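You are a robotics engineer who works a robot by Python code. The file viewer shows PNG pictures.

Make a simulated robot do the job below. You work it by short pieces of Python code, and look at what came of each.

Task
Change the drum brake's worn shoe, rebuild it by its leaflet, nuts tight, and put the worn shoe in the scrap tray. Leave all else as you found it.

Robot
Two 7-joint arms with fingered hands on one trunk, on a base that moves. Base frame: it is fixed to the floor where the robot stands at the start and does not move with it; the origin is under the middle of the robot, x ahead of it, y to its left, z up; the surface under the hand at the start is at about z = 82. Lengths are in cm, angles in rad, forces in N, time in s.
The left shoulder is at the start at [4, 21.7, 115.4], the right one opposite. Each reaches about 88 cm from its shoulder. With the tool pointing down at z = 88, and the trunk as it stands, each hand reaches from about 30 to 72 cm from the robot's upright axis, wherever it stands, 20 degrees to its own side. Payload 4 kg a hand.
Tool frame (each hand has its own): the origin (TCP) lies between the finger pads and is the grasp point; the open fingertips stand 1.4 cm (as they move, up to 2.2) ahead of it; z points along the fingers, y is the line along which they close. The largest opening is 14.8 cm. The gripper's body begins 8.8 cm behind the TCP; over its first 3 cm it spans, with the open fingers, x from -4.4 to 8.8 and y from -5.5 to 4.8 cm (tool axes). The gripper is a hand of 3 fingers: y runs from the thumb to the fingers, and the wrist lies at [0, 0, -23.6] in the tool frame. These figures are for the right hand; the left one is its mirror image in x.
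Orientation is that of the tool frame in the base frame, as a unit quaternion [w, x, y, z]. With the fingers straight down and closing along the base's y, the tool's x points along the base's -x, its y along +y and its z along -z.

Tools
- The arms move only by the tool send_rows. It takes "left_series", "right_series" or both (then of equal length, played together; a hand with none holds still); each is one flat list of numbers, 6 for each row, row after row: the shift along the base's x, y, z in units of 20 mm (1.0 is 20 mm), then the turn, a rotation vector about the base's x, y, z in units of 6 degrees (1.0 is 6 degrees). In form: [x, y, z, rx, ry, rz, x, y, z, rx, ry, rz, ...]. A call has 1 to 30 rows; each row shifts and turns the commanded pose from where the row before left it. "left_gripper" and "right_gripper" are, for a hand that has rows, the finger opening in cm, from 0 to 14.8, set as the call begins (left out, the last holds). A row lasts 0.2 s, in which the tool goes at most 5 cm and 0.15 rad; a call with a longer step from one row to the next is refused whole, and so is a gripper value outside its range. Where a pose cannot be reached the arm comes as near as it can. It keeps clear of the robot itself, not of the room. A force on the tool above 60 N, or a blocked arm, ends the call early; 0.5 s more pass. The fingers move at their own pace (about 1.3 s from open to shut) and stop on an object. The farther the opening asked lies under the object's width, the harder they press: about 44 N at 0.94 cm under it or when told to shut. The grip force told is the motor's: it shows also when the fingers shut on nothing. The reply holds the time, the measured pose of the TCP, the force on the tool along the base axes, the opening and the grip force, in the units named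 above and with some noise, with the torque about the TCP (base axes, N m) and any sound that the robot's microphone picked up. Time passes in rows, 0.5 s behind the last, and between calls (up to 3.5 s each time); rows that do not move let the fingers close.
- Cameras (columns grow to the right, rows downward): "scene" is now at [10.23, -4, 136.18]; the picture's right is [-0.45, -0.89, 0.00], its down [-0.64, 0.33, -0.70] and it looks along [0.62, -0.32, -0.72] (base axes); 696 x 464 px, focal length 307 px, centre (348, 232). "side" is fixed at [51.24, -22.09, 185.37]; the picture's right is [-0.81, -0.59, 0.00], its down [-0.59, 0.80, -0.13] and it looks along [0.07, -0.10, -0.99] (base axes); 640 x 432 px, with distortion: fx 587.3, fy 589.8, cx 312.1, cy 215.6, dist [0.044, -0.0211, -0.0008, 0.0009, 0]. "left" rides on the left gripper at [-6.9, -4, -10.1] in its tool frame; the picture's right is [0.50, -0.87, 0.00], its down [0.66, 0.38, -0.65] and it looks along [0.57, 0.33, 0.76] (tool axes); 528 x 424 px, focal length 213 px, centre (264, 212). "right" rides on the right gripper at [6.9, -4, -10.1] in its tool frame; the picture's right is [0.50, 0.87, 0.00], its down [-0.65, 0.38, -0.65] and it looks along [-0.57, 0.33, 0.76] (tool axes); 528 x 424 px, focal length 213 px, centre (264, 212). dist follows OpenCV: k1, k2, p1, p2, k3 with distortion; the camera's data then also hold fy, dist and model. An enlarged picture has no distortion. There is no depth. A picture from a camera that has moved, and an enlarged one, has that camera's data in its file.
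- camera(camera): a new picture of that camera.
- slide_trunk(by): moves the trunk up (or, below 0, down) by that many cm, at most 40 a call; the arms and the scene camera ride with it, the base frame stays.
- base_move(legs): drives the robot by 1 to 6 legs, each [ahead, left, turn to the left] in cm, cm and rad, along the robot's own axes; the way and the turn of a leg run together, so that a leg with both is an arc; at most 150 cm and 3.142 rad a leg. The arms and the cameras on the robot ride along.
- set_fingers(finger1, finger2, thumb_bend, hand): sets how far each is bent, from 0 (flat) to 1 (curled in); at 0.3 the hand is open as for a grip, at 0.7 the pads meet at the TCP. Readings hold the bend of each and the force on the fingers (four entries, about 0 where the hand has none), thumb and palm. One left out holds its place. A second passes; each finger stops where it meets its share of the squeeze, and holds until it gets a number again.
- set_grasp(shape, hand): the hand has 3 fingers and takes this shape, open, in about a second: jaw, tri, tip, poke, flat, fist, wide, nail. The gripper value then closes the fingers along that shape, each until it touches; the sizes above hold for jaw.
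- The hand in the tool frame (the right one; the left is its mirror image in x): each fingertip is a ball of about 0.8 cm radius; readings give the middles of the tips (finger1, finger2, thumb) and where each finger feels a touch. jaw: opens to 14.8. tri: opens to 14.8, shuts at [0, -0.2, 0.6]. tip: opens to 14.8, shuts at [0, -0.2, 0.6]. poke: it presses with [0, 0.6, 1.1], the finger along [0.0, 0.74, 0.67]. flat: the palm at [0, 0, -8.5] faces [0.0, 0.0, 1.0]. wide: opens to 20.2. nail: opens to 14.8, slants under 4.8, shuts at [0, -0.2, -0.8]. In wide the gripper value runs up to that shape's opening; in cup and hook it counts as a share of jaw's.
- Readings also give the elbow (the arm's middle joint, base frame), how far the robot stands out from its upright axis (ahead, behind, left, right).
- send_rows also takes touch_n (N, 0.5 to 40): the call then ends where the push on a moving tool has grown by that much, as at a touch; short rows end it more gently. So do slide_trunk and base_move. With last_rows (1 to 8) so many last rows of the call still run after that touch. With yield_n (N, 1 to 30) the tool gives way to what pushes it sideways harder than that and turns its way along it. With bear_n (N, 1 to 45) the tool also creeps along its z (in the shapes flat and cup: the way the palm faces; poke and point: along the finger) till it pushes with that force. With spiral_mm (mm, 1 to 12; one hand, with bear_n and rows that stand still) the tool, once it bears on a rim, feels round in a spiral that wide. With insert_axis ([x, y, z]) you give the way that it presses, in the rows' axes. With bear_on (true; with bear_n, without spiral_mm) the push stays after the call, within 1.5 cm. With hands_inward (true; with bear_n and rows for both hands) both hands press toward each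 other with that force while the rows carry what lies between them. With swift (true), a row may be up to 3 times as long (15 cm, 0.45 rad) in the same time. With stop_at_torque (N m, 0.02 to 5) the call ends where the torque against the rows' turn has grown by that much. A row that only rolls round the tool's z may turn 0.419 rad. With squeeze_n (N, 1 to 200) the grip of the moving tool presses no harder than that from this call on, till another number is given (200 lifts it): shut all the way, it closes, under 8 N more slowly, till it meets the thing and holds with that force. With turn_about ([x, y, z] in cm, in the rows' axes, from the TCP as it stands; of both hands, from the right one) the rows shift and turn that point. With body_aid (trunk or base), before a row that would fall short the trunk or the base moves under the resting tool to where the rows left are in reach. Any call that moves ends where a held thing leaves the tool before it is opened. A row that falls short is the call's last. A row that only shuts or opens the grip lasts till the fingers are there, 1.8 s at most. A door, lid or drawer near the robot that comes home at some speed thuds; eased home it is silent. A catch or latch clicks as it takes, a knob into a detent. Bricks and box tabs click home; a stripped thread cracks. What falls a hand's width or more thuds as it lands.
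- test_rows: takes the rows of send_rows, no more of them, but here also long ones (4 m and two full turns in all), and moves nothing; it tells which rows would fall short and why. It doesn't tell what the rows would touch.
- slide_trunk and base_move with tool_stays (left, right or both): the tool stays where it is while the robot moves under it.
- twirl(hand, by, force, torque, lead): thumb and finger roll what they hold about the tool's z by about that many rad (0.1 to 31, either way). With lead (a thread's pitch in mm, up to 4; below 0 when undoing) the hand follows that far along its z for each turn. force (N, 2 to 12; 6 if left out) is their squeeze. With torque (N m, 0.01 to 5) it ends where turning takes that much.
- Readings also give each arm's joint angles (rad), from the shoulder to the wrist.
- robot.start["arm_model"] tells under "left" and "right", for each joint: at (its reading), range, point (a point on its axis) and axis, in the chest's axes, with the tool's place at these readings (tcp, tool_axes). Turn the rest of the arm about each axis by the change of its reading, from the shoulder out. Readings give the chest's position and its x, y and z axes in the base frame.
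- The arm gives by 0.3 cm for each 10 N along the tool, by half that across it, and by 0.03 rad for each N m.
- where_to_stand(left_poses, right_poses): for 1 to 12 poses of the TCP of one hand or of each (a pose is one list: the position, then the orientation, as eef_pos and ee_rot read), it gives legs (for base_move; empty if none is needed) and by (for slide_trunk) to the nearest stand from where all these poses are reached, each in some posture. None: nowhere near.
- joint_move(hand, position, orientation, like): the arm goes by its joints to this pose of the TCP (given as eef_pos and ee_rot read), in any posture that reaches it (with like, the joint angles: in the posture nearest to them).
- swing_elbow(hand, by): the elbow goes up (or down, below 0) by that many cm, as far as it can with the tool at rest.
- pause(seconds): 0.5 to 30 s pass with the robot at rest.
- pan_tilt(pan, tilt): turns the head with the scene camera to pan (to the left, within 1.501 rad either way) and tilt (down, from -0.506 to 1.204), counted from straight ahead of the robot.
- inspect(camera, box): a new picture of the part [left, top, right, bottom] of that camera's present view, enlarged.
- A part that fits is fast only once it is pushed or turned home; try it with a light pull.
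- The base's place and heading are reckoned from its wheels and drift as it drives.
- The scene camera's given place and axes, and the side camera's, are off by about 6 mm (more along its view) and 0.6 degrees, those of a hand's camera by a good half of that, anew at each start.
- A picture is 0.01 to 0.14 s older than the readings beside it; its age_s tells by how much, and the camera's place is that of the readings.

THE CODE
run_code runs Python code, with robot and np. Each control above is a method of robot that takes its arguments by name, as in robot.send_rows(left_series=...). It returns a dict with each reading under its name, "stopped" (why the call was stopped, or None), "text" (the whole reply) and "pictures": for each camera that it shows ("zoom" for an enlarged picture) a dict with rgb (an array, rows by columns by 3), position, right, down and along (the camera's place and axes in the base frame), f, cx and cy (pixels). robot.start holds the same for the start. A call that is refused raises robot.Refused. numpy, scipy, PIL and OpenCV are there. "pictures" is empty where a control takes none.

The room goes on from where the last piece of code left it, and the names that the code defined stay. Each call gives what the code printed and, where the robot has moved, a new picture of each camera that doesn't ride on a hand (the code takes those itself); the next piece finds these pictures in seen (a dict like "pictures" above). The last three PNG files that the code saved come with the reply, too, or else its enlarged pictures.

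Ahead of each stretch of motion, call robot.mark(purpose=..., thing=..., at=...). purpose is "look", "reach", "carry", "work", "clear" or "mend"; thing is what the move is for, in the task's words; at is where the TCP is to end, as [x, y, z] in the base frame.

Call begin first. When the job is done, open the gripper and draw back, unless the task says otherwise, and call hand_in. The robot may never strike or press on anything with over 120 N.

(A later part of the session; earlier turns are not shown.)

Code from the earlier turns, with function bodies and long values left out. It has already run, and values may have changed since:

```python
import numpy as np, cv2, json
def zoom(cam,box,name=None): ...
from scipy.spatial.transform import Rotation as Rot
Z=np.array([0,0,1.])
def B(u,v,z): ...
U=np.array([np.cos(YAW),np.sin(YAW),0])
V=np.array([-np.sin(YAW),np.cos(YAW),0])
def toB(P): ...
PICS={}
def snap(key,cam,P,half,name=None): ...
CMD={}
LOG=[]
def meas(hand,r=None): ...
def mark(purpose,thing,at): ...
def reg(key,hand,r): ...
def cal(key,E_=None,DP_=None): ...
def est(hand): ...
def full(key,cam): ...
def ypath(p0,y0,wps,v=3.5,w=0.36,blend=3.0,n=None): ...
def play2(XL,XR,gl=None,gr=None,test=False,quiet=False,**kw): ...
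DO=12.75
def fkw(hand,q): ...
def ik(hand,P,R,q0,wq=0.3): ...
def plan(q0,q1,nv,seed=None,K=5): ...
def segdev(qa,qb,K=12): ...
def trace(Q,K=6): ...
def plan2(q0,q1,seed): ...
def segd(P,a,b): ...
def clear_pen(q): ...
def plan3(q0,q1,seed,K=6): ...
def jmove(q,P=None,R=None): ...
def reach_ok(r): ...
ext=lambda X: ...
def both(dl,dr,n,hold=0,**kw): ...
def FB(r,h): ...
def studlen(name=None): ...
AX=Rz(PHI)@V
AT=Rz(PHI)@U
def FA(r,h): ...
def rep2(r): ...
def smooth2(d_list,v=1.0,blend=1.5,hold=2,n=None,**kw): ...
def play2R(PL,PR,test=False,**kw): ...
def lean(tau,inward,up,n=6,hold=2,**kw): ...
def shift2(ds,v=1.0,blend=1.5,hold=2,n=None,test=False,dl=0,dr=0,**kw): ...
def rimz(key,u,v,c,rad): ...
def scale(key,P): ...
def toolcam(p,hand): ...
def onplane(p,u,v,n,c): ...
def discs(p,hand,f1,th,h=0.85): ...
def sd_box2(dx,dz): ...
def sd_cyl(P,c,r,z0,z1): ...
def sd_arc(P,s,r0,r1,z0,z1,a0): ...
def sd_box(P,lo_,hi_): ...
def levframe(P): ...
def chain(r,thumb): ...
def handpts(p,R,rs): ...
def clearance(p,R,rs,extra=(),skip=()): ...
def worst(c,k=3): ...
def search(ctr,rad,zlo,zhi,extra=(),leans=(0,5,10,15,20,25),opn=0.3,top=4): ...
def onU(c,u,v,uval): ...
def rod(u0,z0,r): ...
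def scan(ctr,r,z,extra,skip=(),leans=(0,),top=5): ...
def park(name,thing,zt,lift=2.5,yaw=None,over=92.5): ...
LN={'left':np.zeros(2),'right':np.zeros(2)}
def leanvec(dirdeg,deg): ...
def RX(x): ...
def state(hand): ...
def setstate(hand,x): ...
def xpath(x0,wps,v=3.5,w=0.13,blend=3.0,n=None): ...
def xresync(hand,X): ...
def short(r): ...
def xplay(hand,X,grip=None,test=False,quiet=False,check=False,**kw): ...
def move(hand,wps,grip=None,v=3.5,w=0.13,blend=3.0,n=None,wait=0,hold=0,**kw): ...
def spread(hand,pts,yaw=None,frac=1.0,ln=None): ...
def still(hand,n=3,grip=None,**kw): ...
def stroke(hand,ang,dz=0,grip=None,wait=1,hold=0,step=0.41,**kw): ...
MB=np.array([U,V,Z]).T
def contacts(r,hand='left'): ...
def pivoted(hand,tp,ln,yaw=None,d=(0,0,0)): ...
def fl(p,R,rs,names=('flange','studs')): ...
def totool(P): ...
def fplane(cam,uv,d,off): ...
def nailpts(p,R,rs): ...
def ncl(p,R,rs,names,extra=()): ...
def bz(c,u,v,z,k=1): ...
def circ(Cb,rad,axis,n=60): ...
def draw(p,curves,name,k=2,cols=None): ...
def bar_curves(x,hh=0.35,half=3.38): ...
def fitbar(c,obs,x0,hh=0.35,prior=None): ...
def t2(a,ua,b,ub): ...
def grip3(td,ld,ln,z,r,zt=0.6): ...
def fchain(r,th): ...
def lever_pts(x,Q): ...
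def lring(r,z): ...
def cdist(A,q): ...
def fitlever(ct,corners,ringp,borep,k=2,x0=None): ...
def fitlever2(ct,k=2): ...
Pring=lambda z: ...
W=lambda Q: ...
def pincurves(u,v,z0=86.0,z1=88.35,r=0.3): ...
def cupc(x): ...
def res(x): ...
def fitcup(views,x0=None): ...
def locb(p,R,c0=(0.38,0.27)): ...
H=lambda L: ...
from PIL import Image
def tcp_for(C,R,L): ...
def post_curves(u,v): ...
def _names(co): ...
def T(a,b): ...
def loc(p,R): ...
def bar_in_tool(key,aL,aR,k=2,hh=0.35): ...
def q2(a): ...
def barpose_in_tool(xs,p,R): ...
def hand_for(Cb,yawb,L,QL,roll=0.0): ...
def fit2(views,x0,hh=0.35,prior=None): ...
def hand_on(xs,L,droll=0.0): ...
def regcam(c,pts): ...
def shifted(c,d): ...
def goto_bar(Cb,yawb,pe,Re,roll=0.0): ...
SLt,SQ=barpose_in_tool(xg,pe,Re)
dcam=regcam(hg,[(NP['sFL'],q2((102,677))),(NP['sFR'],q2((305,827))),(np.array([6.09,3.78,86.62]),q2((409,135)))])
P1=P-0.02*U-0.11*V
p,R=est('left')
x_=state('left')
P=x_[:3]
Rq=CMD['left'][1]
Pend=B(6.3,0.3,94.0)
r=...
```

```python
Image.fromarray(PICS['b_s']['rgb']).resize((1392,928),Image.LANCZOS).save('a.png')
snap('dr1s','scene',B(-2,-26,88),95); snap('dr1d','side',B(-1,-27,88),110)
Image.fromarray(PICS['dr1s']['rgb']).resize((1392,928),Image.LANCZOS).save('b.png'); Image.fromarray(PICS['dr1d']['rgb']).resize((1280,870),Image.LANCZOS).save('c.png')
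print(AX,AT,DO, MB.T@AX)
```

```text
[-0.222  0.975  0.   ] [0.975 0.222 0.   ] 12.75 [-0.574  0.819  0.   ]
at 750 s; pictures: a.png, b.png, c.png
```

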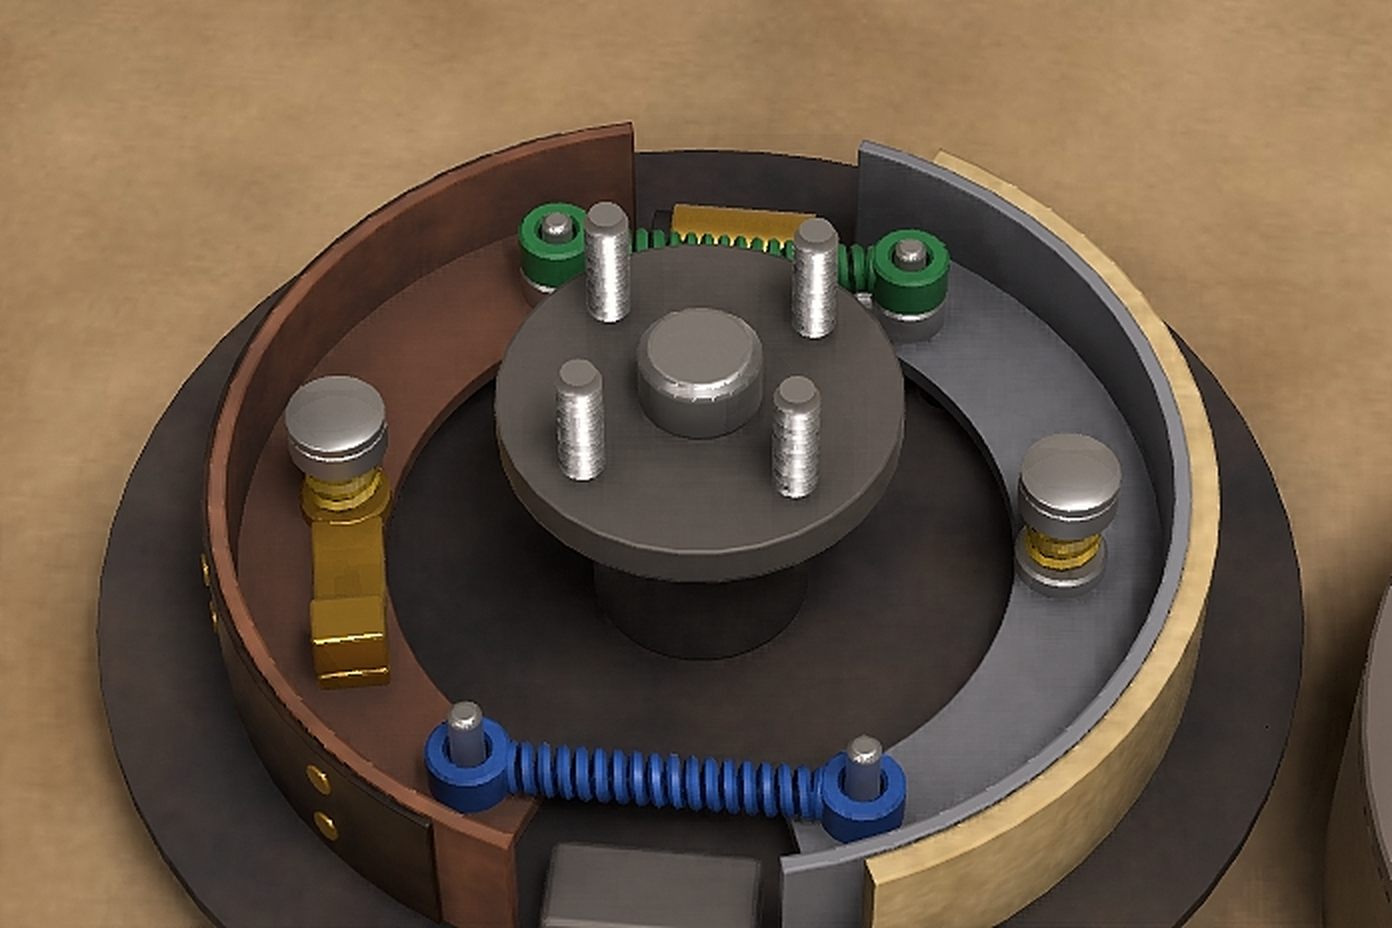

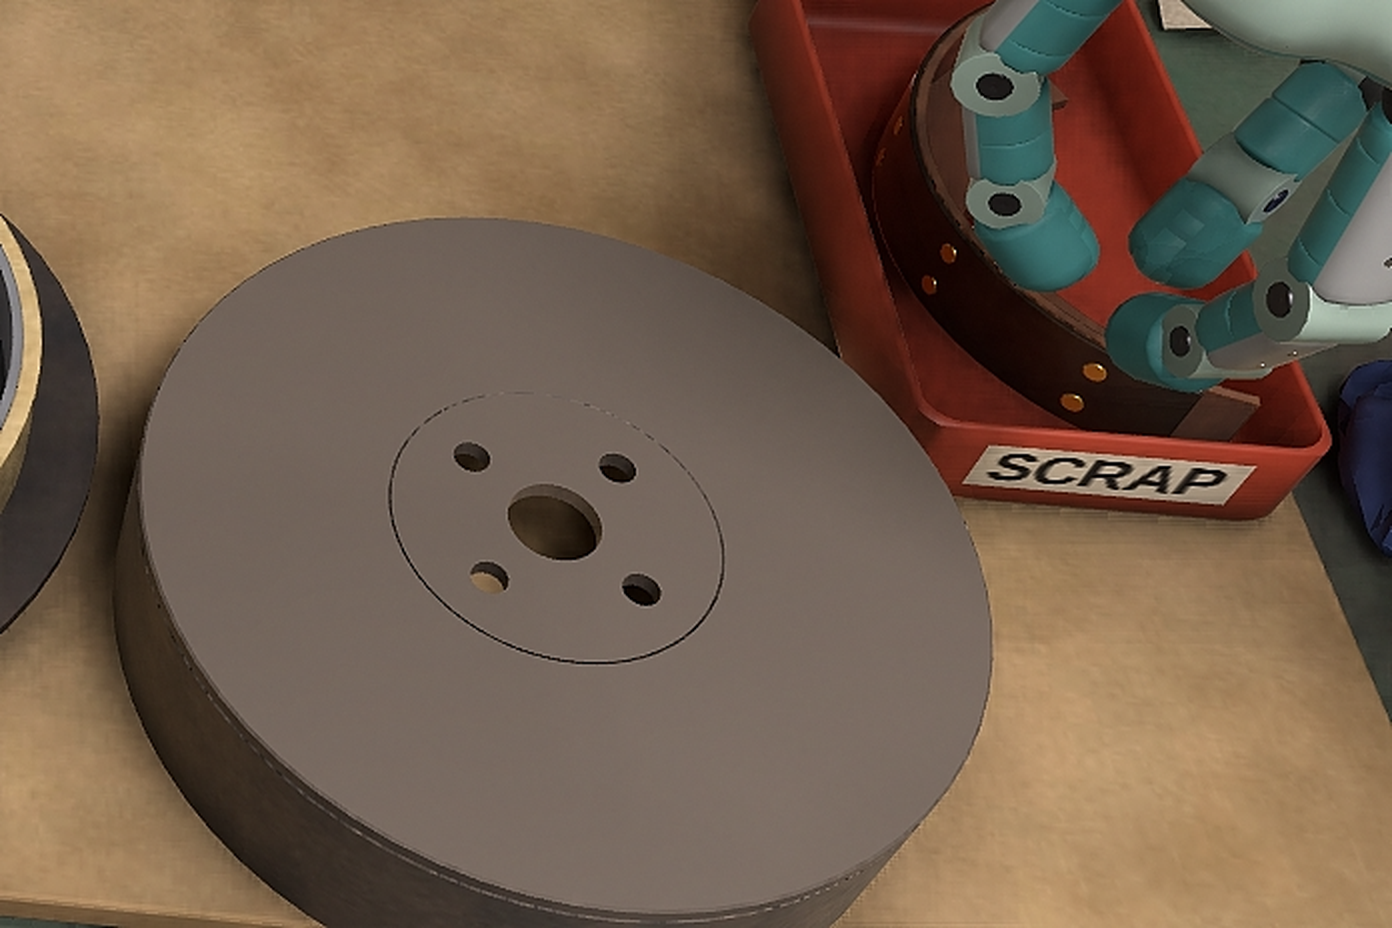

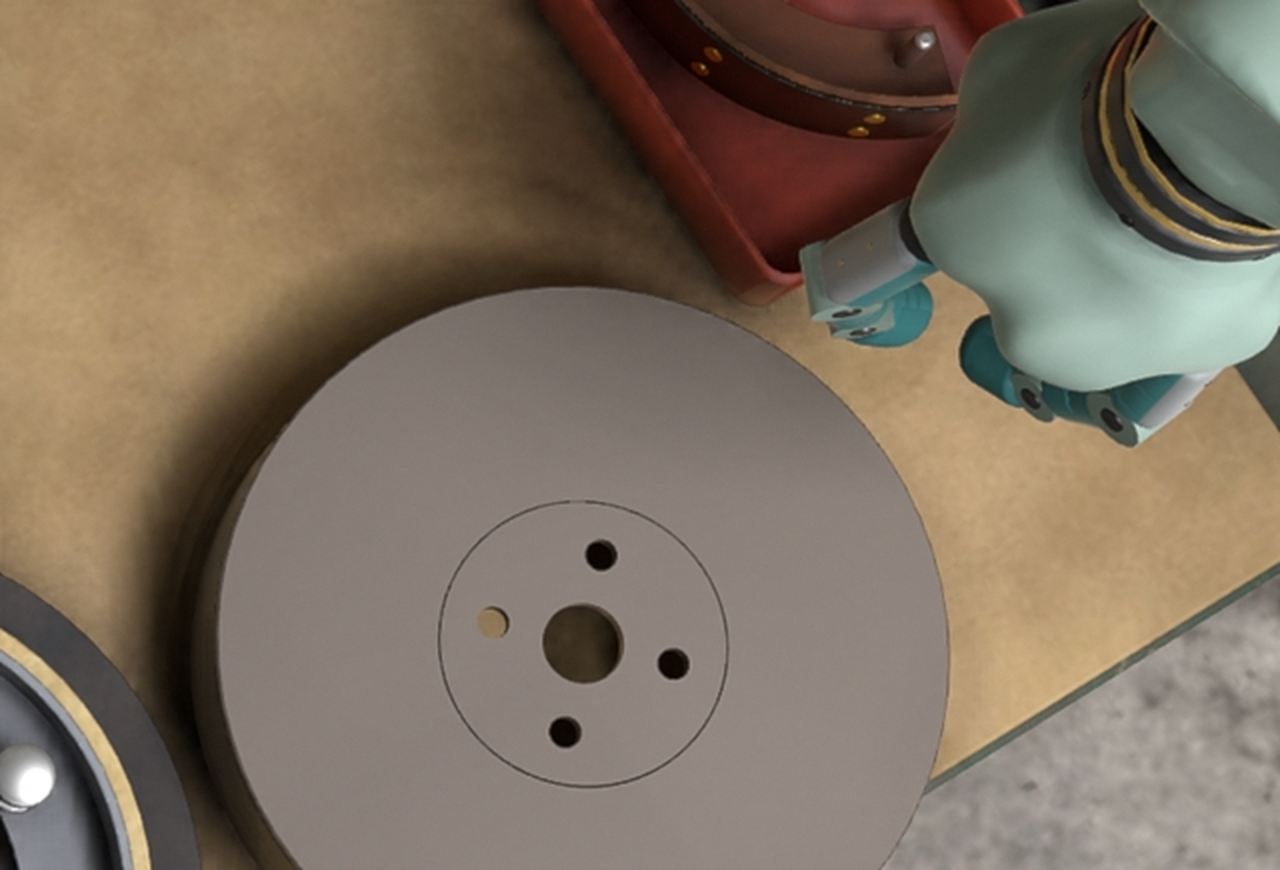

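```python
sc=cal('dr1s'); sd=cal('dr1d')
def T(a,b): return t2(sc,q2(a),sd,q2(b))
H=[]
for n_,a,b in [('FL',(472,457),(493,622)),('FR',(617,468),(601,554)),('NL',(489,578),(565,732)),('NR',(642,590),(674,663)),('C',(554,521),(583,643))]:
    X_,e=T(a,b); H.append(X_); print(n_,X_,e)
H=np.array(H); print(H[:4].mean(0), np.degrees(np.arctan2((H[0]+H[1]-H[2]-H[3])[1],(H[0]+H[1]-H[2]-H[3])[0])))
print('rivets',T((1094,371),(875,119)),T((948,252),(713,54)))
rim=np.array([bz(sd,*a,87.0,2) for a in [(680,5),(720,42),(780,80),(830,97),(880,104),(950,100)]]); print(rim)
print('post',bz(sd,925,40,86.85,2),'tray corner',T((925,420),(778,278)))
for r_ in LOG:
    if 269<r_['time_s']<308 and 'left_eef_pos' in r_:
        out=[r_['time_s']]
        for hnd in ('left','right'):
            p,R=meas(hnd,r_); out+=[np.round(toB(p),2),round(float(R[:,2]@AX),3),np.round(FA(r_,hnd),1),r_[hnd+'_bend'][:2]]
        print(*out,round(np.linalg.norm(np.array(r_['left_eef_pos'])-r_['right_eef_pos']),2))
```

```text
FL [ -2.82 -19.84  88.62] [0.01, 0.01]
FR [ -2.78 -23.51  88.6 ] [0.02, 0.02]
NL [ -6.5  -19.86  88.6 ] [0.01, 0.01]
NR [ -6.46 -23.55  88.59] [0.02, 0.02]
C [ -4.64 -21.66  88.65] [0.02, 0.02]
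[ -4.64  -21.69   88.602] 0.4670748123141865
rivets (array([  3.86, -38.28,  86.09]), [0.06, 0.06]) (array([  8.  , -35.32,  86.1 ]), [0.04, 0.04])
[[  9.63 -34.98  87.  ]
 [  8.08 -35.36  87.  ]
 [  6.2  -36.22  87.  ]
 [  5.01 -37.18  87.  ]
 [  4.07 -38.31  87.  ]
 [  3.09 -40.12  87.  ]]
post [  4.99 -40.59  86.85] tray corner (array([  1.35, -33.01,  86.44]), [0.08, 0.08])
269.6 [ 0.3  14.27 89.32] 0.0 [1.1 1.3 0. ] [0.33, 0.31] [  0.56 -13.96  89.  ] 0.002 [-0.7  0.3 -0.5] [0.38, 0.38] 28.23
274.0 [-7.64 11.27 88.81] 0.0 [ 0.   0.5 -0.5] [0.35, 0.35] [  8.38 -10.95  88.86] -0.001 [0.7 0.5 0.2] [0.35, 0.35] 27.39
276.9 [-6.43 10.16 88.71] 0.003 [ 1.6 13.6  0.9] [0.35, 0.35] [ 7.25 -9.79 88.7 ] -0.005 [  0.  -12.8   0.9] [0.34, 0.35] 24.18
279.4 [-6.42 10.04 88.59] 0.007 [ 3.2 36.3  4.5] [0.35, 0.35] [ 7.29 -9.83 88.69] -0.013 [ -0.4 -30.    0.5] [0.35, 0.34] 24.14
281.1 [-6.45 10.   88.81] 0.015 [ 1.9 40.4 -0.4] [0.35, 0.35] [ 7.31 -9.8  88.7 ] -0.016 [ -2.3 -38.6   0.5] [0.34, 0.35] 24.11
283.1 [-6.4   9.97 89.64] 0.037 [ -0.1  37.3 -13.3] [0.35, 0.35] [ 7.2  -9.92 89.41] -0.033 [ -0.8 -36.4 -14.1] [0.35, 0.35] 24.09
285.0 [-6.4   9.83 89.82] 0.037 [  0.6  40.  -13.4] [0.35, 0.35] [ 7.1  -9.64 89.84] -0.026 [ -0.7 -38.7 -13.6] [0.35, 0.35] 23.7
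287.3 [-6.11  9.34 89.97] -0.045 [  0.9  41.9 -13. ] [0.36, 0.36] [ 6.93 -9.43 89.92] 0.047 [  0.1 -39.7 -13.7] [0.36, 0.36] 22.85
291.2 [-5.9   9.19 96.78] -0.046 [  0.4  38.5 -13.1] [0.35, 0.35] [ 6.87 -9.25 96.74] 0.048 [ -0.3 -38.7 -13.4] [0.35, 0.35] 22.43
296.3 [-11.04 -12.94  88.28] -0.041 [ -0.1  35.4 -12.8] [0.35, 0.35] [  1.41 -30.8   88.25] 0.052 [  0.3 -35.6 -14.7] [0.35, 0.35] 21.76
298.5 [-11.1  -12.76  87.36] -0.061 [ 1.2 37.2 -0.5] [0.35, 0.35] [  1.52 -30.78  87.68] 0.064 [ -1.1 -37.    2. ] [0.34, 0.35] 22.0
301.8 [-12.58 -10.68  88.23] 0.006 [-0.3 11.2 -0.2] [0.37, 0.36] [  2.99 -32.86  88.1 ] -0.01 [  3.9 -12.2  -0. ] [0.39, 0.41] 27.1
307.9 [-6.72 19.   98.18] -0.0 [-0.7 -0.  -0.9] [0.35, 0.35] [ -3.27 -32.59  96.96] -0.002 [-0.8  0.5  0.5] [0.35, 0.35] 51.72
at 750 s; pictures: none, as the robot has not moved
```

```python
for r_ in LOG:
    if 273<r_['time_s']<302: print(r_['time_s'],r_['left_fingertips'][:2],r_['right_fingertips'][:2],[t[2] for t in r_.get('left_touch') or [] if t],[t[2] for t in r_.get('right_touch') or [] if t],r_['left_shape'],r_['left_grip_width'])
CD=B(-4.64,-21.69,0); ZD=86.8
def dpos(sg,d,z): return np.r_[(CD+sg*d*AX)[:2],z]
print(state('left'),state('right'))
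xl=state('left'); xr=state('right')
XL=ypath(xl[:3],xl[3],[(B(2,-1,96.5),xl[3]+0.35),(dpos(1,13.6,95.5),3.365-0.15),(dpos(1,13.4,91.5),3.365),(dpos(1,13.15,ZD),3.365)],v=[3,3,2,1.5],w=0.135,blend=2.0)
XR=ypath(xr[:3],xr[3],[(dpos(-1,13.4,93),0.223),(dpos(-1,13.1,ZD),0.223)],v=[1.0,0.6],w=0.135,blend=2.0,n=len(XL))
print(len(XL)); rt=play2(XL,XR,test=True)
```

```text
274.0 [[-6.24, 3.7, 0.57], [6.36, 3.64, 0.69]] [[6.25, 3.61, 0.61], [-6.36, 3.66, 0.6]] [] [] tip 12.98
276.9 [[-6.49, 3.44, 0.57], [6.57, 3.3, 0.57]] [[6.44, 3.47, 0.6], [-6.58, 3.39, 0.65]] [-0.42, -1.62] [-1.46, -0.3] tip 12.99
279.4 [[-6.49, 3.44, 0.57], [6.56, 3.45, 0.54]] [[6.51, 3.53, 0.53], [-6.51, 3.47, 0.65]] [-0.41, -1.6] [-1.45, -0.2] tip 13.04
281.1 [[-6.5, 3.28, 0.52], [6.49, 3.27, 0.61]] [[6.46, 3.42, 0.58], [-6.51, 3.47, 0.65]] [-0.38, -1.6] [-1.55, -0.21] tip 13.02
283.1 [[-6.5, 3.28, 0.52], [6.5, 3.38, 0.65]] [[6.43, 3.46, 0.57], [-6.51, 3.47, 0.65]] [-0.51, -0.16] [-0.08, -0.3] tip 13.02
285.0 [[-6.48, 3.25, 0.55], [6.51, 3.26, 0.6]] [[6.41, 3.2, 0.7], [-6.49, 3.2, 0.67]] [-0.54, -0.39] [-0.2, -0.28] tip 13.01
287.3 [[-6.61, 2.82, 0.64], [6.61, 2.71, 0.62]] [[6.45, 2.85, 0.56], [-6.49, 2.88, 0.63]] [-0.14, -0.27] [-0.11, -0.15] tip 12.84
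291.2 [[-6.81, 2.89, 0.53], [6.82, 2.91, 0.44]] [[6.85, 2.79, 0.55], [-6.82, 2.88, 0.52]] [-0.08, -0.22] [-0.12, 0.08] tip 12.92
296.3 [[-6.72, 2.81, 0.48], [6.87, 2.63, 0.45]] [[6.89, 2.58, 0.46], [-6.98, 2.55, 0.44]] [0.05, -0.26] [-0.04, 0.13] tip 13.01
298.5 [[-6.72, 2.81, 0.48], [6.87, 2.63, 0.45]] [[6.99, 2.68, 0.43], [-6.85, 2.62, 0.55]] [-0.01, -0.3] [-0.02, 0.05] tip 13.01
301.8 [[-5.51, 4.14, 0.66], [5.75, 4.15, 0.61]] [[5.22, 3.94, 0.65], [-4.95, 3.77, 0.72]] [0.45, 0.33] [0.53, 0.46] tip 12.22
[ 57.347 -31.     94.      1.215   0.      0.   ] [ 37.093 -58.705  97.      0.223   0.      0.   ]
22
22 every row is in reach
left fingertips at the last pose, as now bent (base frame): [[34.4, -35.8, 87.6], [37.8, -35.0, 87.6], [35.5, -32.4, 87.6]]
right fingertips at the last pose, as now bent (base frame): [[40.4, -59.5, 86.1], [42.9, -58.8, 86.1], [42.2, -61.4, 86.1]]
at 750 s; pictures: scene, side
```

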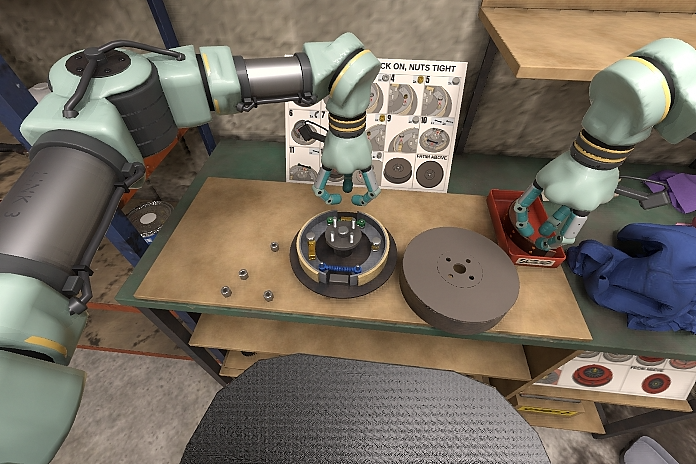

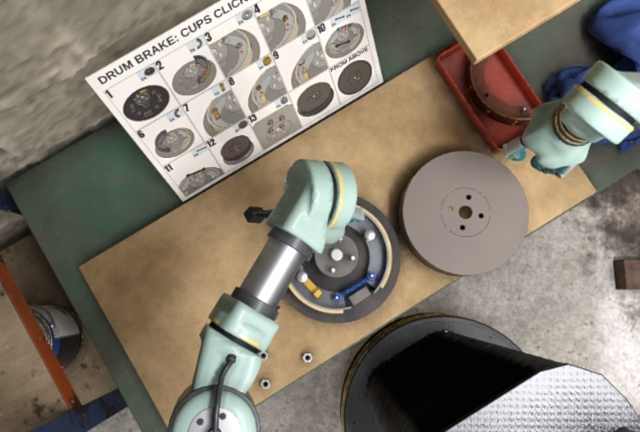

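```python
XL=ypath(xl[:3],xl[3],[(B(5,-0.3,97),xl[3]+0.15),(dpos(1,13.6,96),3.365-0.15),(dpos(1,13.4,91.5),3.365),(dpos(1,13.15,ZD),3.365)],v=[2.2,3,2,1.5],w=0.135,blend=1.5)
XR=ypath(xr[:3],xr[3],[(dpos(-1,13.3,93),0.223),(dpos(-1,13.05,ZD),0.223)],v=[1.0,0.6],w=0.135,blend=2.0,n=len(XL))
assert reach_ok(play2(XL,XR,test=True))
mark('reach','drum',dpos(1,13.15,ZD))
r=play2(XL,XR,gl=13,gr=13.3,squeeze_n=200,quiet=True)
rep2(r); LN['left']=np.zeros(2); LN['right']=np.zeros(2)
for hnd in ('left','right'): print(hnd,toB(est(hnd)[0]),r[hnd+'_finger forces'],r[hnd+'_shape'])
full('dr2r','right'); full('dr2l','left')
Image.fromarray(PICS['dr2r']['rgb']).resize((1056,848)).save('a.png'); Image.fromarray(PICS['dr2l']['rgb']).resize((1056,848)).save('b.png')
snap('dr2s','scene',B(-2,-26,88),130); Image.fromarray(PICS['dr2s']['rgb']).resize((1392,928),Image.LANCZOS).save('c.png')
```

```text
23 every row is in reach
left fingertips at the last pose, as now bent (base frame): [[34.5, -35.8, 87.6], [37.9, -35.0, 87.6], [35.6, -32.3, 87.6]]
right fingertips at the last pose, as now bent (base frame): [[40.5, -59.4, 86.1], [43.0, -58.7, 86.1], [42.2, -61.3, 86.1]]
left B [-12.189 -10.842  86.77 ] yaw -2.911 tilt [ 0.001 -0.008] F(t,a,z) [-0.479 -0.301  0.4  ] T [0.01, 0.01, 0.01] ff [0.0, 0.0] tips [[-6.27, 3.61, 0.52], [6.34, 3.58, 0.52]] touch z []
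right B [  2.837 -32.449  86.55 ] yaw 0.229 tilt [-0.002 -0.004] F(t,a,z) [-0.643 -0.572  1.3  ] T [-0.03, -0.01, -0.02] ff [0.0, 0.1] tips [[6.32, 3.68, 0.52], [-6.54, 3.74, 0.62]] touch z []
755.5 None []
left [-12.223 -10.845  86.778] [0.0, 0.0, 0.0, 0.0, 0.0, 0.0] nail
right [  2.888 -32.386  86.573] [0.0, 0.1, 0.0, 0.1, 0.0, 0.0] jaw
at 756 s; pictures: scene, side, a.png, b.png, c.png
```

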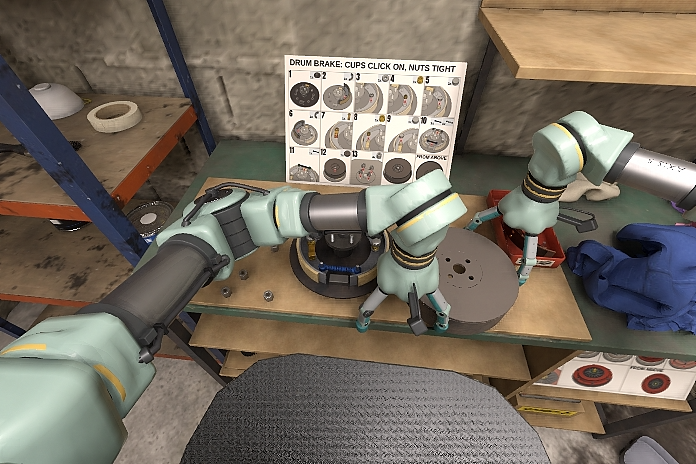

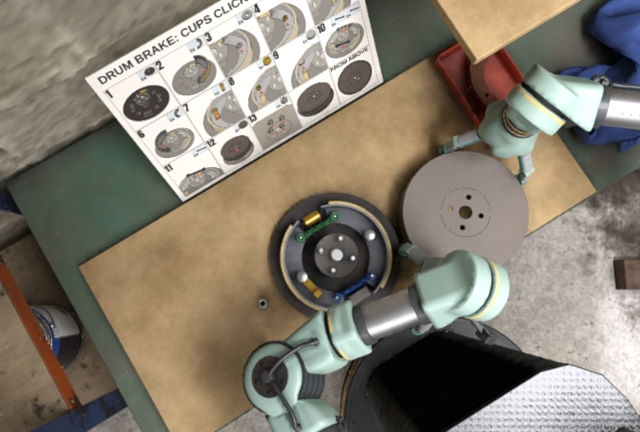

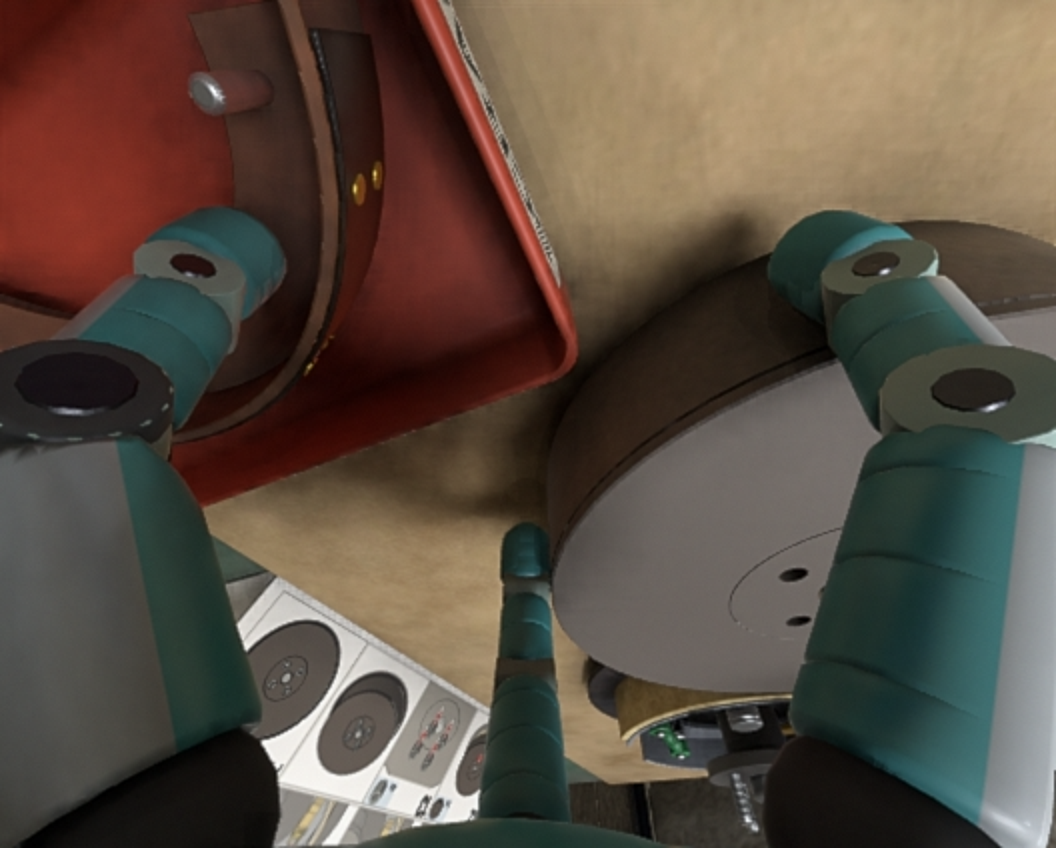

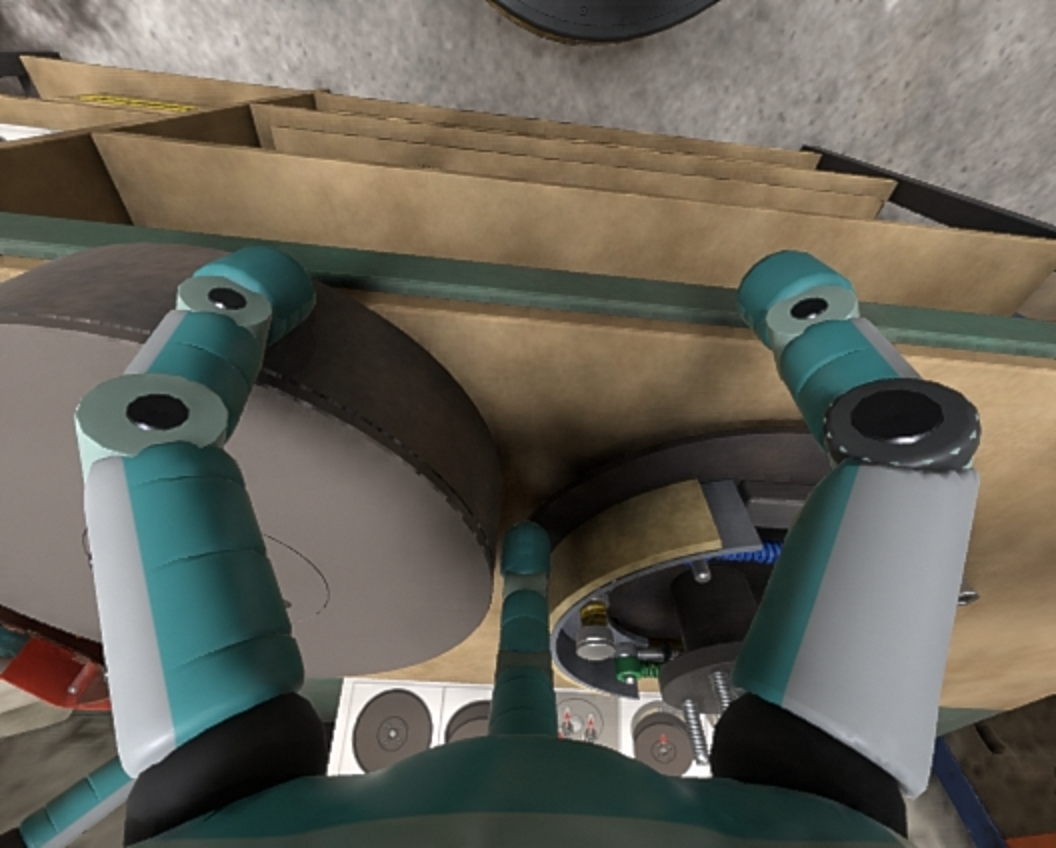

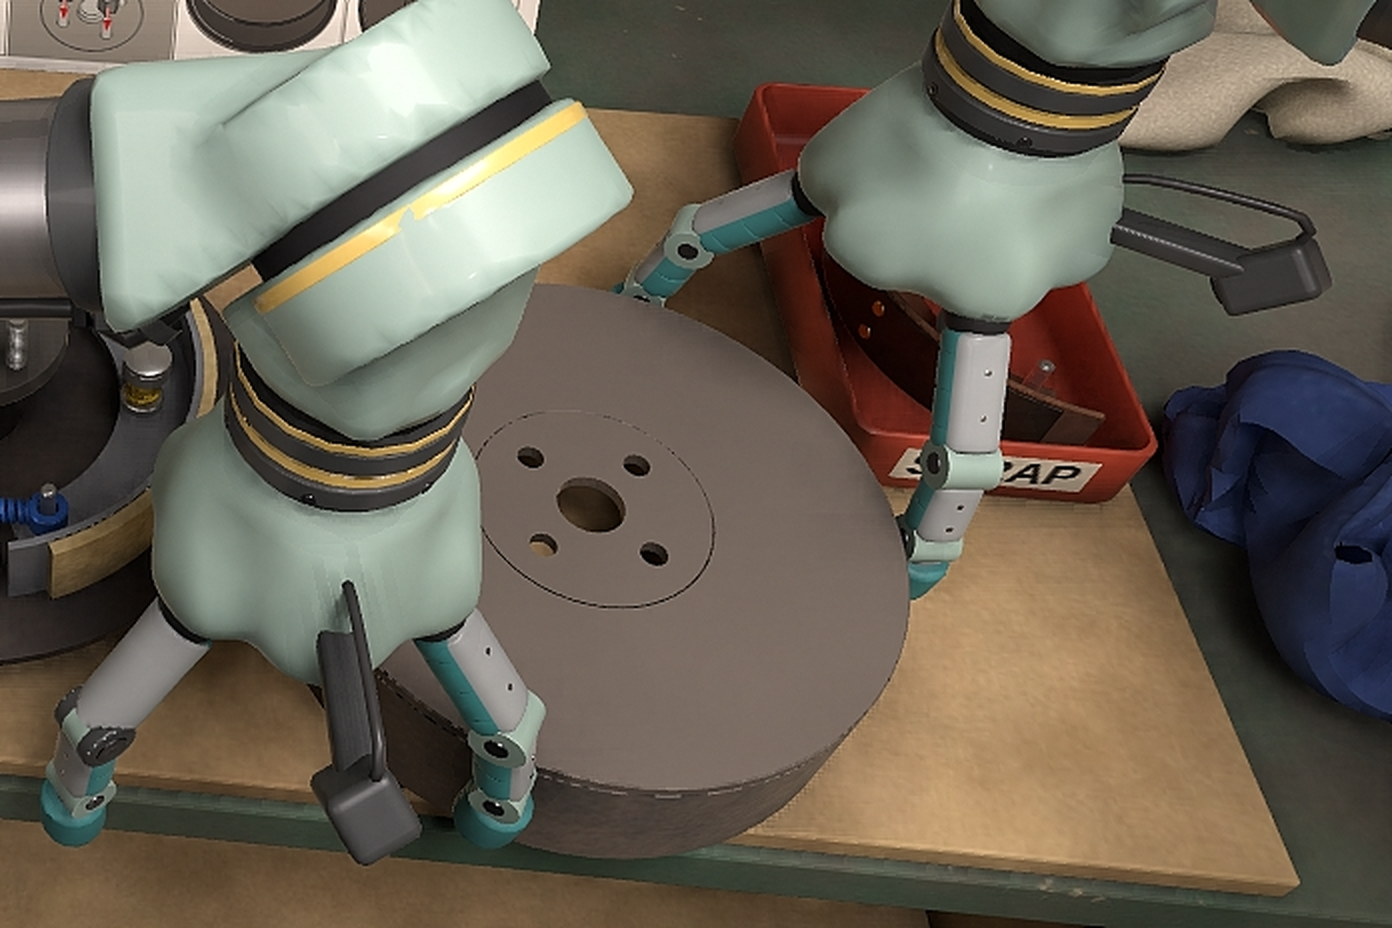

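```python
mark('reach','drum',dpos(1,12.05,ZD))
r=both(-2.5*AX,2.45*AX+0.2*Z,7,hold=2,quiet=True)
rep2(r); print(r['right_finger forces'],r['left_finger forces'])
full('dr3r','right'); Image.fromarray(PICS['dr3r']['rgb']).resize((1056,848)).save('a.png')
```

```text
left B [-11.326 -12.272  86.57 ] yaw -2.905 tilt [-0.005 -0.007] F(t,a,z) [ 2.31  26.632  3.77 ] T [-0.53, 0.0, 0.1] ff [16.6, 17.4] tips [[-6.73, 2.91, 0.59], [6.77, 3.22, 0.53]] touch z [-0.71, -1.65]
right B [  1.992 -31.303  86.9  ] yaw 0.224 tilt [ 0.001 -0.006] F(t,a,z) [ -3.472 -27.321  -1.05 ] T [0.27, 0.1, 0.26] ff [18.9, 15.8] tips [[6.92, 3.09, 0.47], [-6.7, 3.13, 0.6]] touch z [-1.64, -0.67]
758.0 None []
[18.9, 15.8, 0.1, 0.0, 0.2, 0.0] [16.6, 17.4, 0.1, 0.0, 0.0, 0.0]
at 758 s; pictures: scene, side, a.png
```

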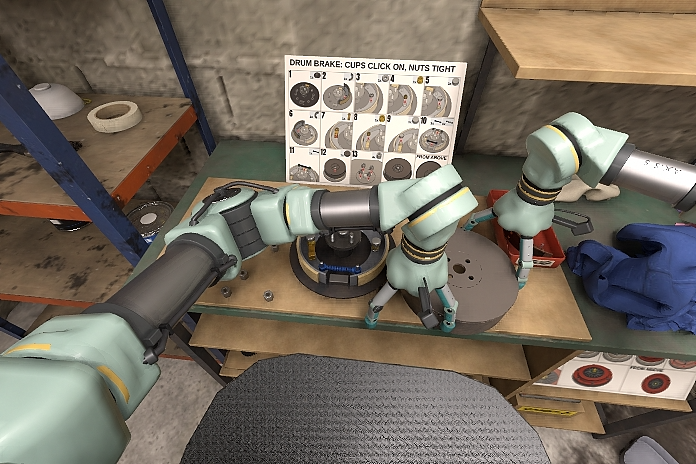

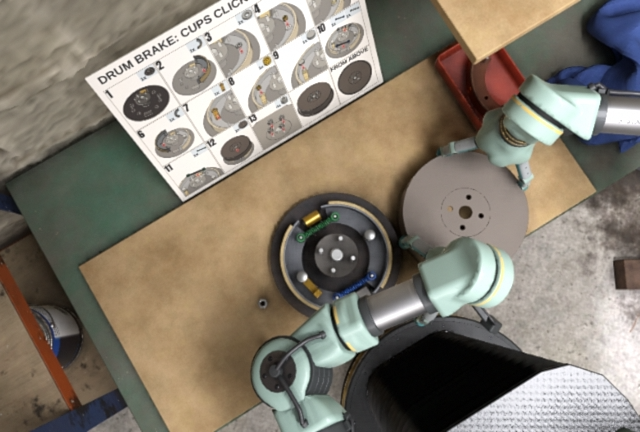

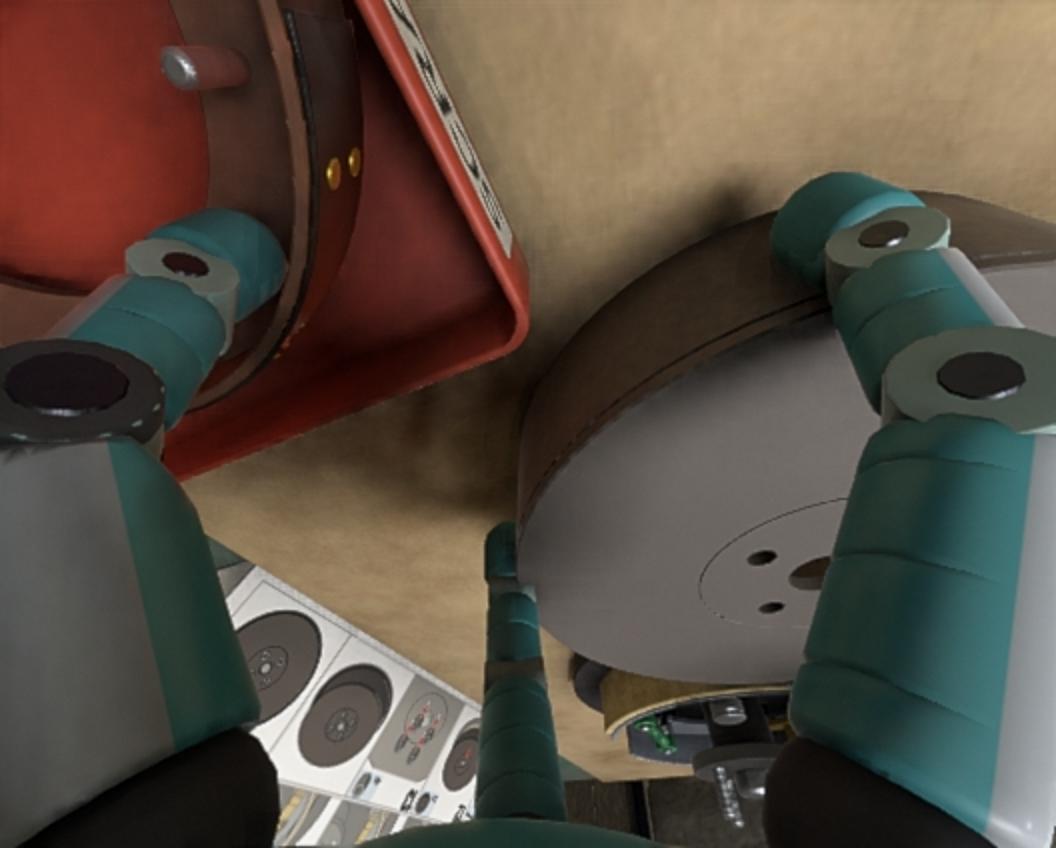

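```python
r=both(-0.62*AX+0.15*Z,0.62*AX,3,hold=2,quiet=True)
rep2(r); print(r['right_finger forces'],r['left_finger forces'],r['left_bend'],r['right_bend'])
```

```text
left B [-11.179 -12.342  86.81 ] yaw -2.905 tilt [-0.009 -0.005] F(t,a,z) [ 4.174 46.124  3.9  ] T [-0.66, -0.18, 0.07] ff [26.4, 28.0] tips [[-6.83, 2.79, 0.6], [6.71, 3.11, 0.58]] touch z [-0.77, -1.74]
right B [  1.927 -31.384  86.92 ] yaw 0.218 tilt [ 0.001 -0.01 ] F(t,a,z) [ -4.26  -44.433  -0.84 ] T [0.42, 0.21, 0.26] ff [27.9, 24.6] tips [[6.92, 3.09, 0.47], [-6.81, 3.2, 0.55]] touch z [-1.64, -0.65]
759.7 None []
[27.9, 24.6, 0.1, 0.1, 0.0, 0.0] [26.4, 28.0, 0.1, 0.0, 0.1, 0.0] [0.35, 0.34, 0.35] [0.34, 0.34, 0.34]
at 760 s; pictures: scene, side
```

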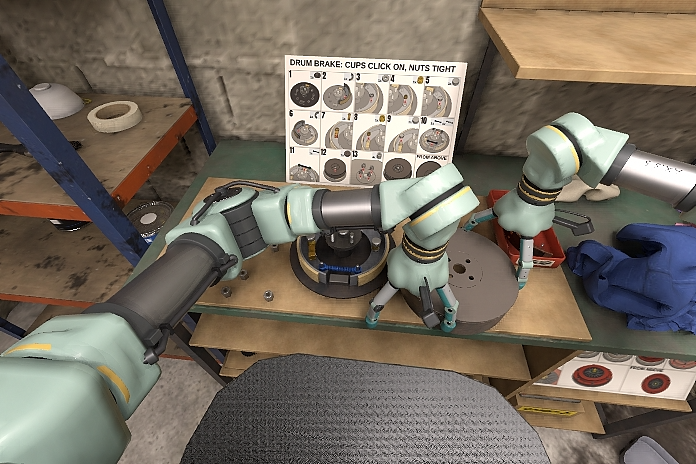

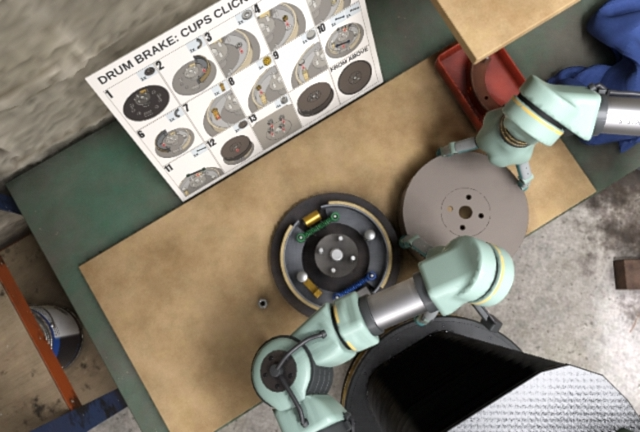

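```python
mark('carry','drum',dpos(1,11.6,ZD+1))
r=shift2([1.9*Z],v=0.4,hold=1)
rep2(r); print(r['right_finger forces'],r['left_finger forces'])
snap('dr4s','scene',B(-4.6,-21.7,89.6),40); snap('dr4d','side',B(-4.6,-21.7,89.6),45)
Image.fromarray(PICS['dr4s']['rgb']).save('a.png'); Image.fromarray(PICS['dr4d']['rgb']).save('b.png')
```

```text
left B [-11.324 -12.541  87.82 ] yaw -2.903 tilt [-0.027  0.027] F(t,a,z) [  1.531  37.804 -14.2  ] T [0.19, 0.42, 0.15] ff [23.6, 26.5] tips [[-6.9, 2.91, 0.51], [6.7, 2.99, 0.49]] touch z [-0.42, -0.69]
right B [  1.938 -31.12   88.19 ] yaw 0.221 tilt [ 0.015 -0.023] F(t,a,z) [ -1.123 -38.717 -12.2  ] T [-0.18, -0.42, 0.12] ff [25.9, 24.1] tips [[6.91, 3.03, 0.55], [-6.81, 3.2, 0.55]] touch z [-0.74, -0.41]
762.0 None []
[25.9, 24.1, 0.1, 0.1, 0.1, 0.0] [23.6, 26.5, 0.1, 0.1, 0.0, 0.1]
at 762 s; pictures: scene, side, a.png, b.png
```

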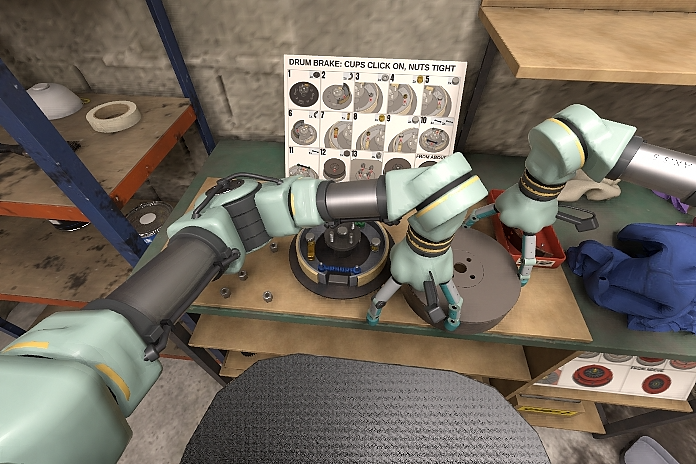

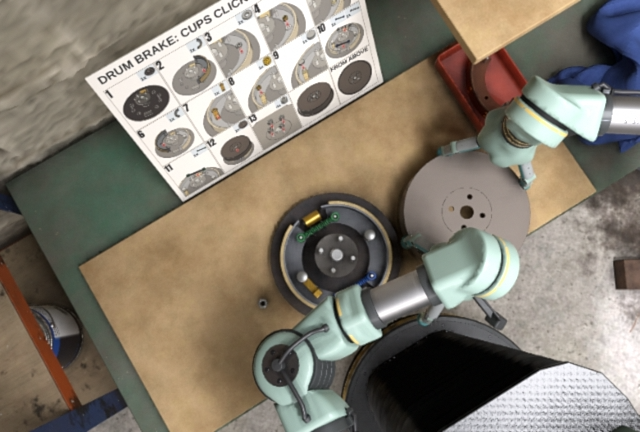

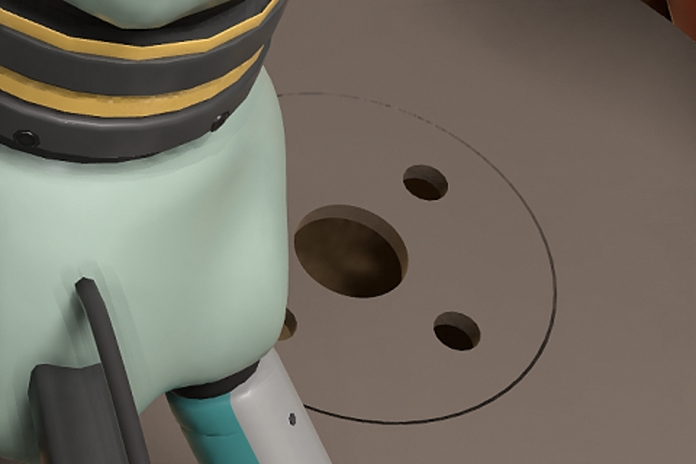

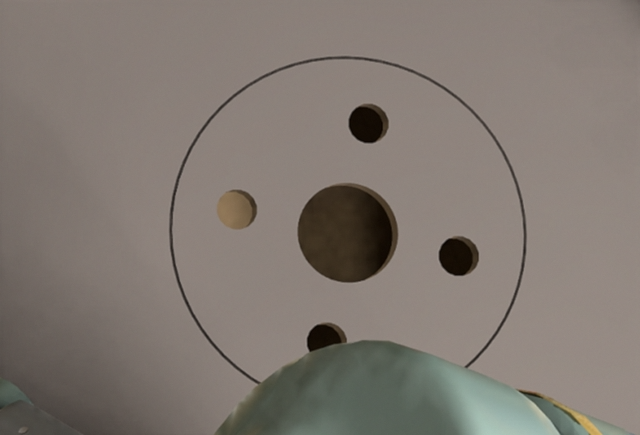

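```python
sc=cal('dr4s'); sd=cal('dr4d')
Hc=t2(sc,(351,251),sd,(348,232)); print(Hc,t2(sc,(425,182),sd,(369,123)),t2(sc,(457,331),sd,(459,256)))
def carry2(ds,v,blend=1.5,tau=0.0,inward=0.0,nl=6,hold=1,n=None):
    X=ypath(np.zeros(3),0,[(d,None) for d in ds],v=v,blend=blend,n=n); X+=[X[-1]]*hold; PP={}
    for hnd,sg in (('left',1),('right',-1)):
        p_,R_0=CMD[hnd]; c_=p_+R_0@[0,3.0,0.6]; PP[hnd]=[]
        for i,x in enumerate(X):
            f=min(1,(i+1)/nl); Q=Rot.from_rotvec(-sg*AT*tau*f).as_matrix()
            PP[hnd].append((c_+Q@(p_-c_)-f*sg*AX*inward+x[:3],Q@R_0))
    return PP['left'],PP['right']
tgt=np.array([0.467,0.335]); dxy=(tgt[0]-Hc[0][0])*U+(tgt[1]-Hc[0][1])*V
up=99.0-Hc[0][2]
PL,PR=carry2([up*Z,dxy+up*Z],v=[1.1,1.6],blend=1.2,tau=0.06,inward=0.42,nl=7)
print(up,len(PL)); rt=play2R(PL,PR,test=True); print(rt['text'][:600])
```

```text
(array([ -4.75, -21.73,  89.17]), [0.01, 0.01]) (array([ -2.88, -23.5 ,  89.28]), [0.01, 0.01]) (array([ -6.55, -23.59,  89.18]), [0.01, 0.01])
9.829999999999998 27
27 every row is in reach
every row is in reach
left fingertips at the last pose, as now bent (base frame): [[44.0, -23.8, 98.2], [57.2, -20.7, 98.1], [48.3, -12.3, 97.3]]
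right fingertips at the last pose, as now bent (base frame): [[46.9, -36.6, 98.0], [60.2, -33.4, 98.0], [56.0, -45.3, 97.4]]
at 762 s; pictures: scene, side
```

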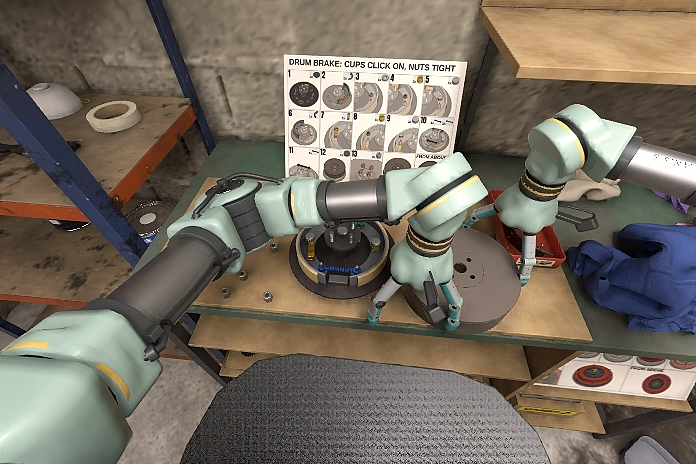

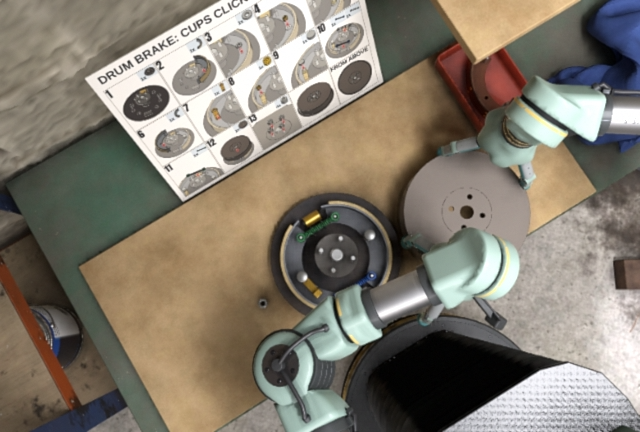

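```python
PL,PR=carry2([3.0*Z],v=[0.6],tau=0.08,inward=0.62,nl=6,hold=1)
r=play2R(PL,PR); rep2(r); print(r['right_finger forces'],r['left_finger forces'])
snap('dr5s','scene',B(-4.6,-21.7,92.2),40); snap('dr5d','side',B(-4.6,-21.7,92.2),45)
Image.fromarray(PICS['dr5s']['rgb']).save('a.png'); Image.fromarray(PICS['dr5d']['rgb']).save('b.png')
full('dr5r','right'); Image.fromarray(PICS['dr5r']['rgb']).resize((1056,848)).save('c.png')
```

```text
left B [-10.967 -12.914  90.66 ] yaw -2.905 tilt [-0.006 -0.053] F(t,a,z) [  0.286  40.446 -14.4  ] T [0.12, 0.27, 0.02] ff [23.7, 24.5] tips [[-6.78, 2.27, 0.58], [6.78, 2.56, 0.62]] touch z [-0.3, -0.47]
right B [  1.674 -30.656  90.8  ] yaw 0.218 tilt [-0.002  0.052] F(t,a,z) [ -0.526 -40.596 -12.5  ] T [-0.09, -0.31, 0.13] ff [24.8, 24.1] tips [[7.08, 2.66, 0.45], [-6.83, 2.78, 0.56]] touch z [-0.74, -0.29]
764.3 None []
[24.8, 24.1, 0.1, 0.0, 0.1, 0.0] [23.7, 24.5, 0.1, 0.0, 0.0, 0.0]
at 764 s; pictures: scene, side, a.png, b.png, c.png
```

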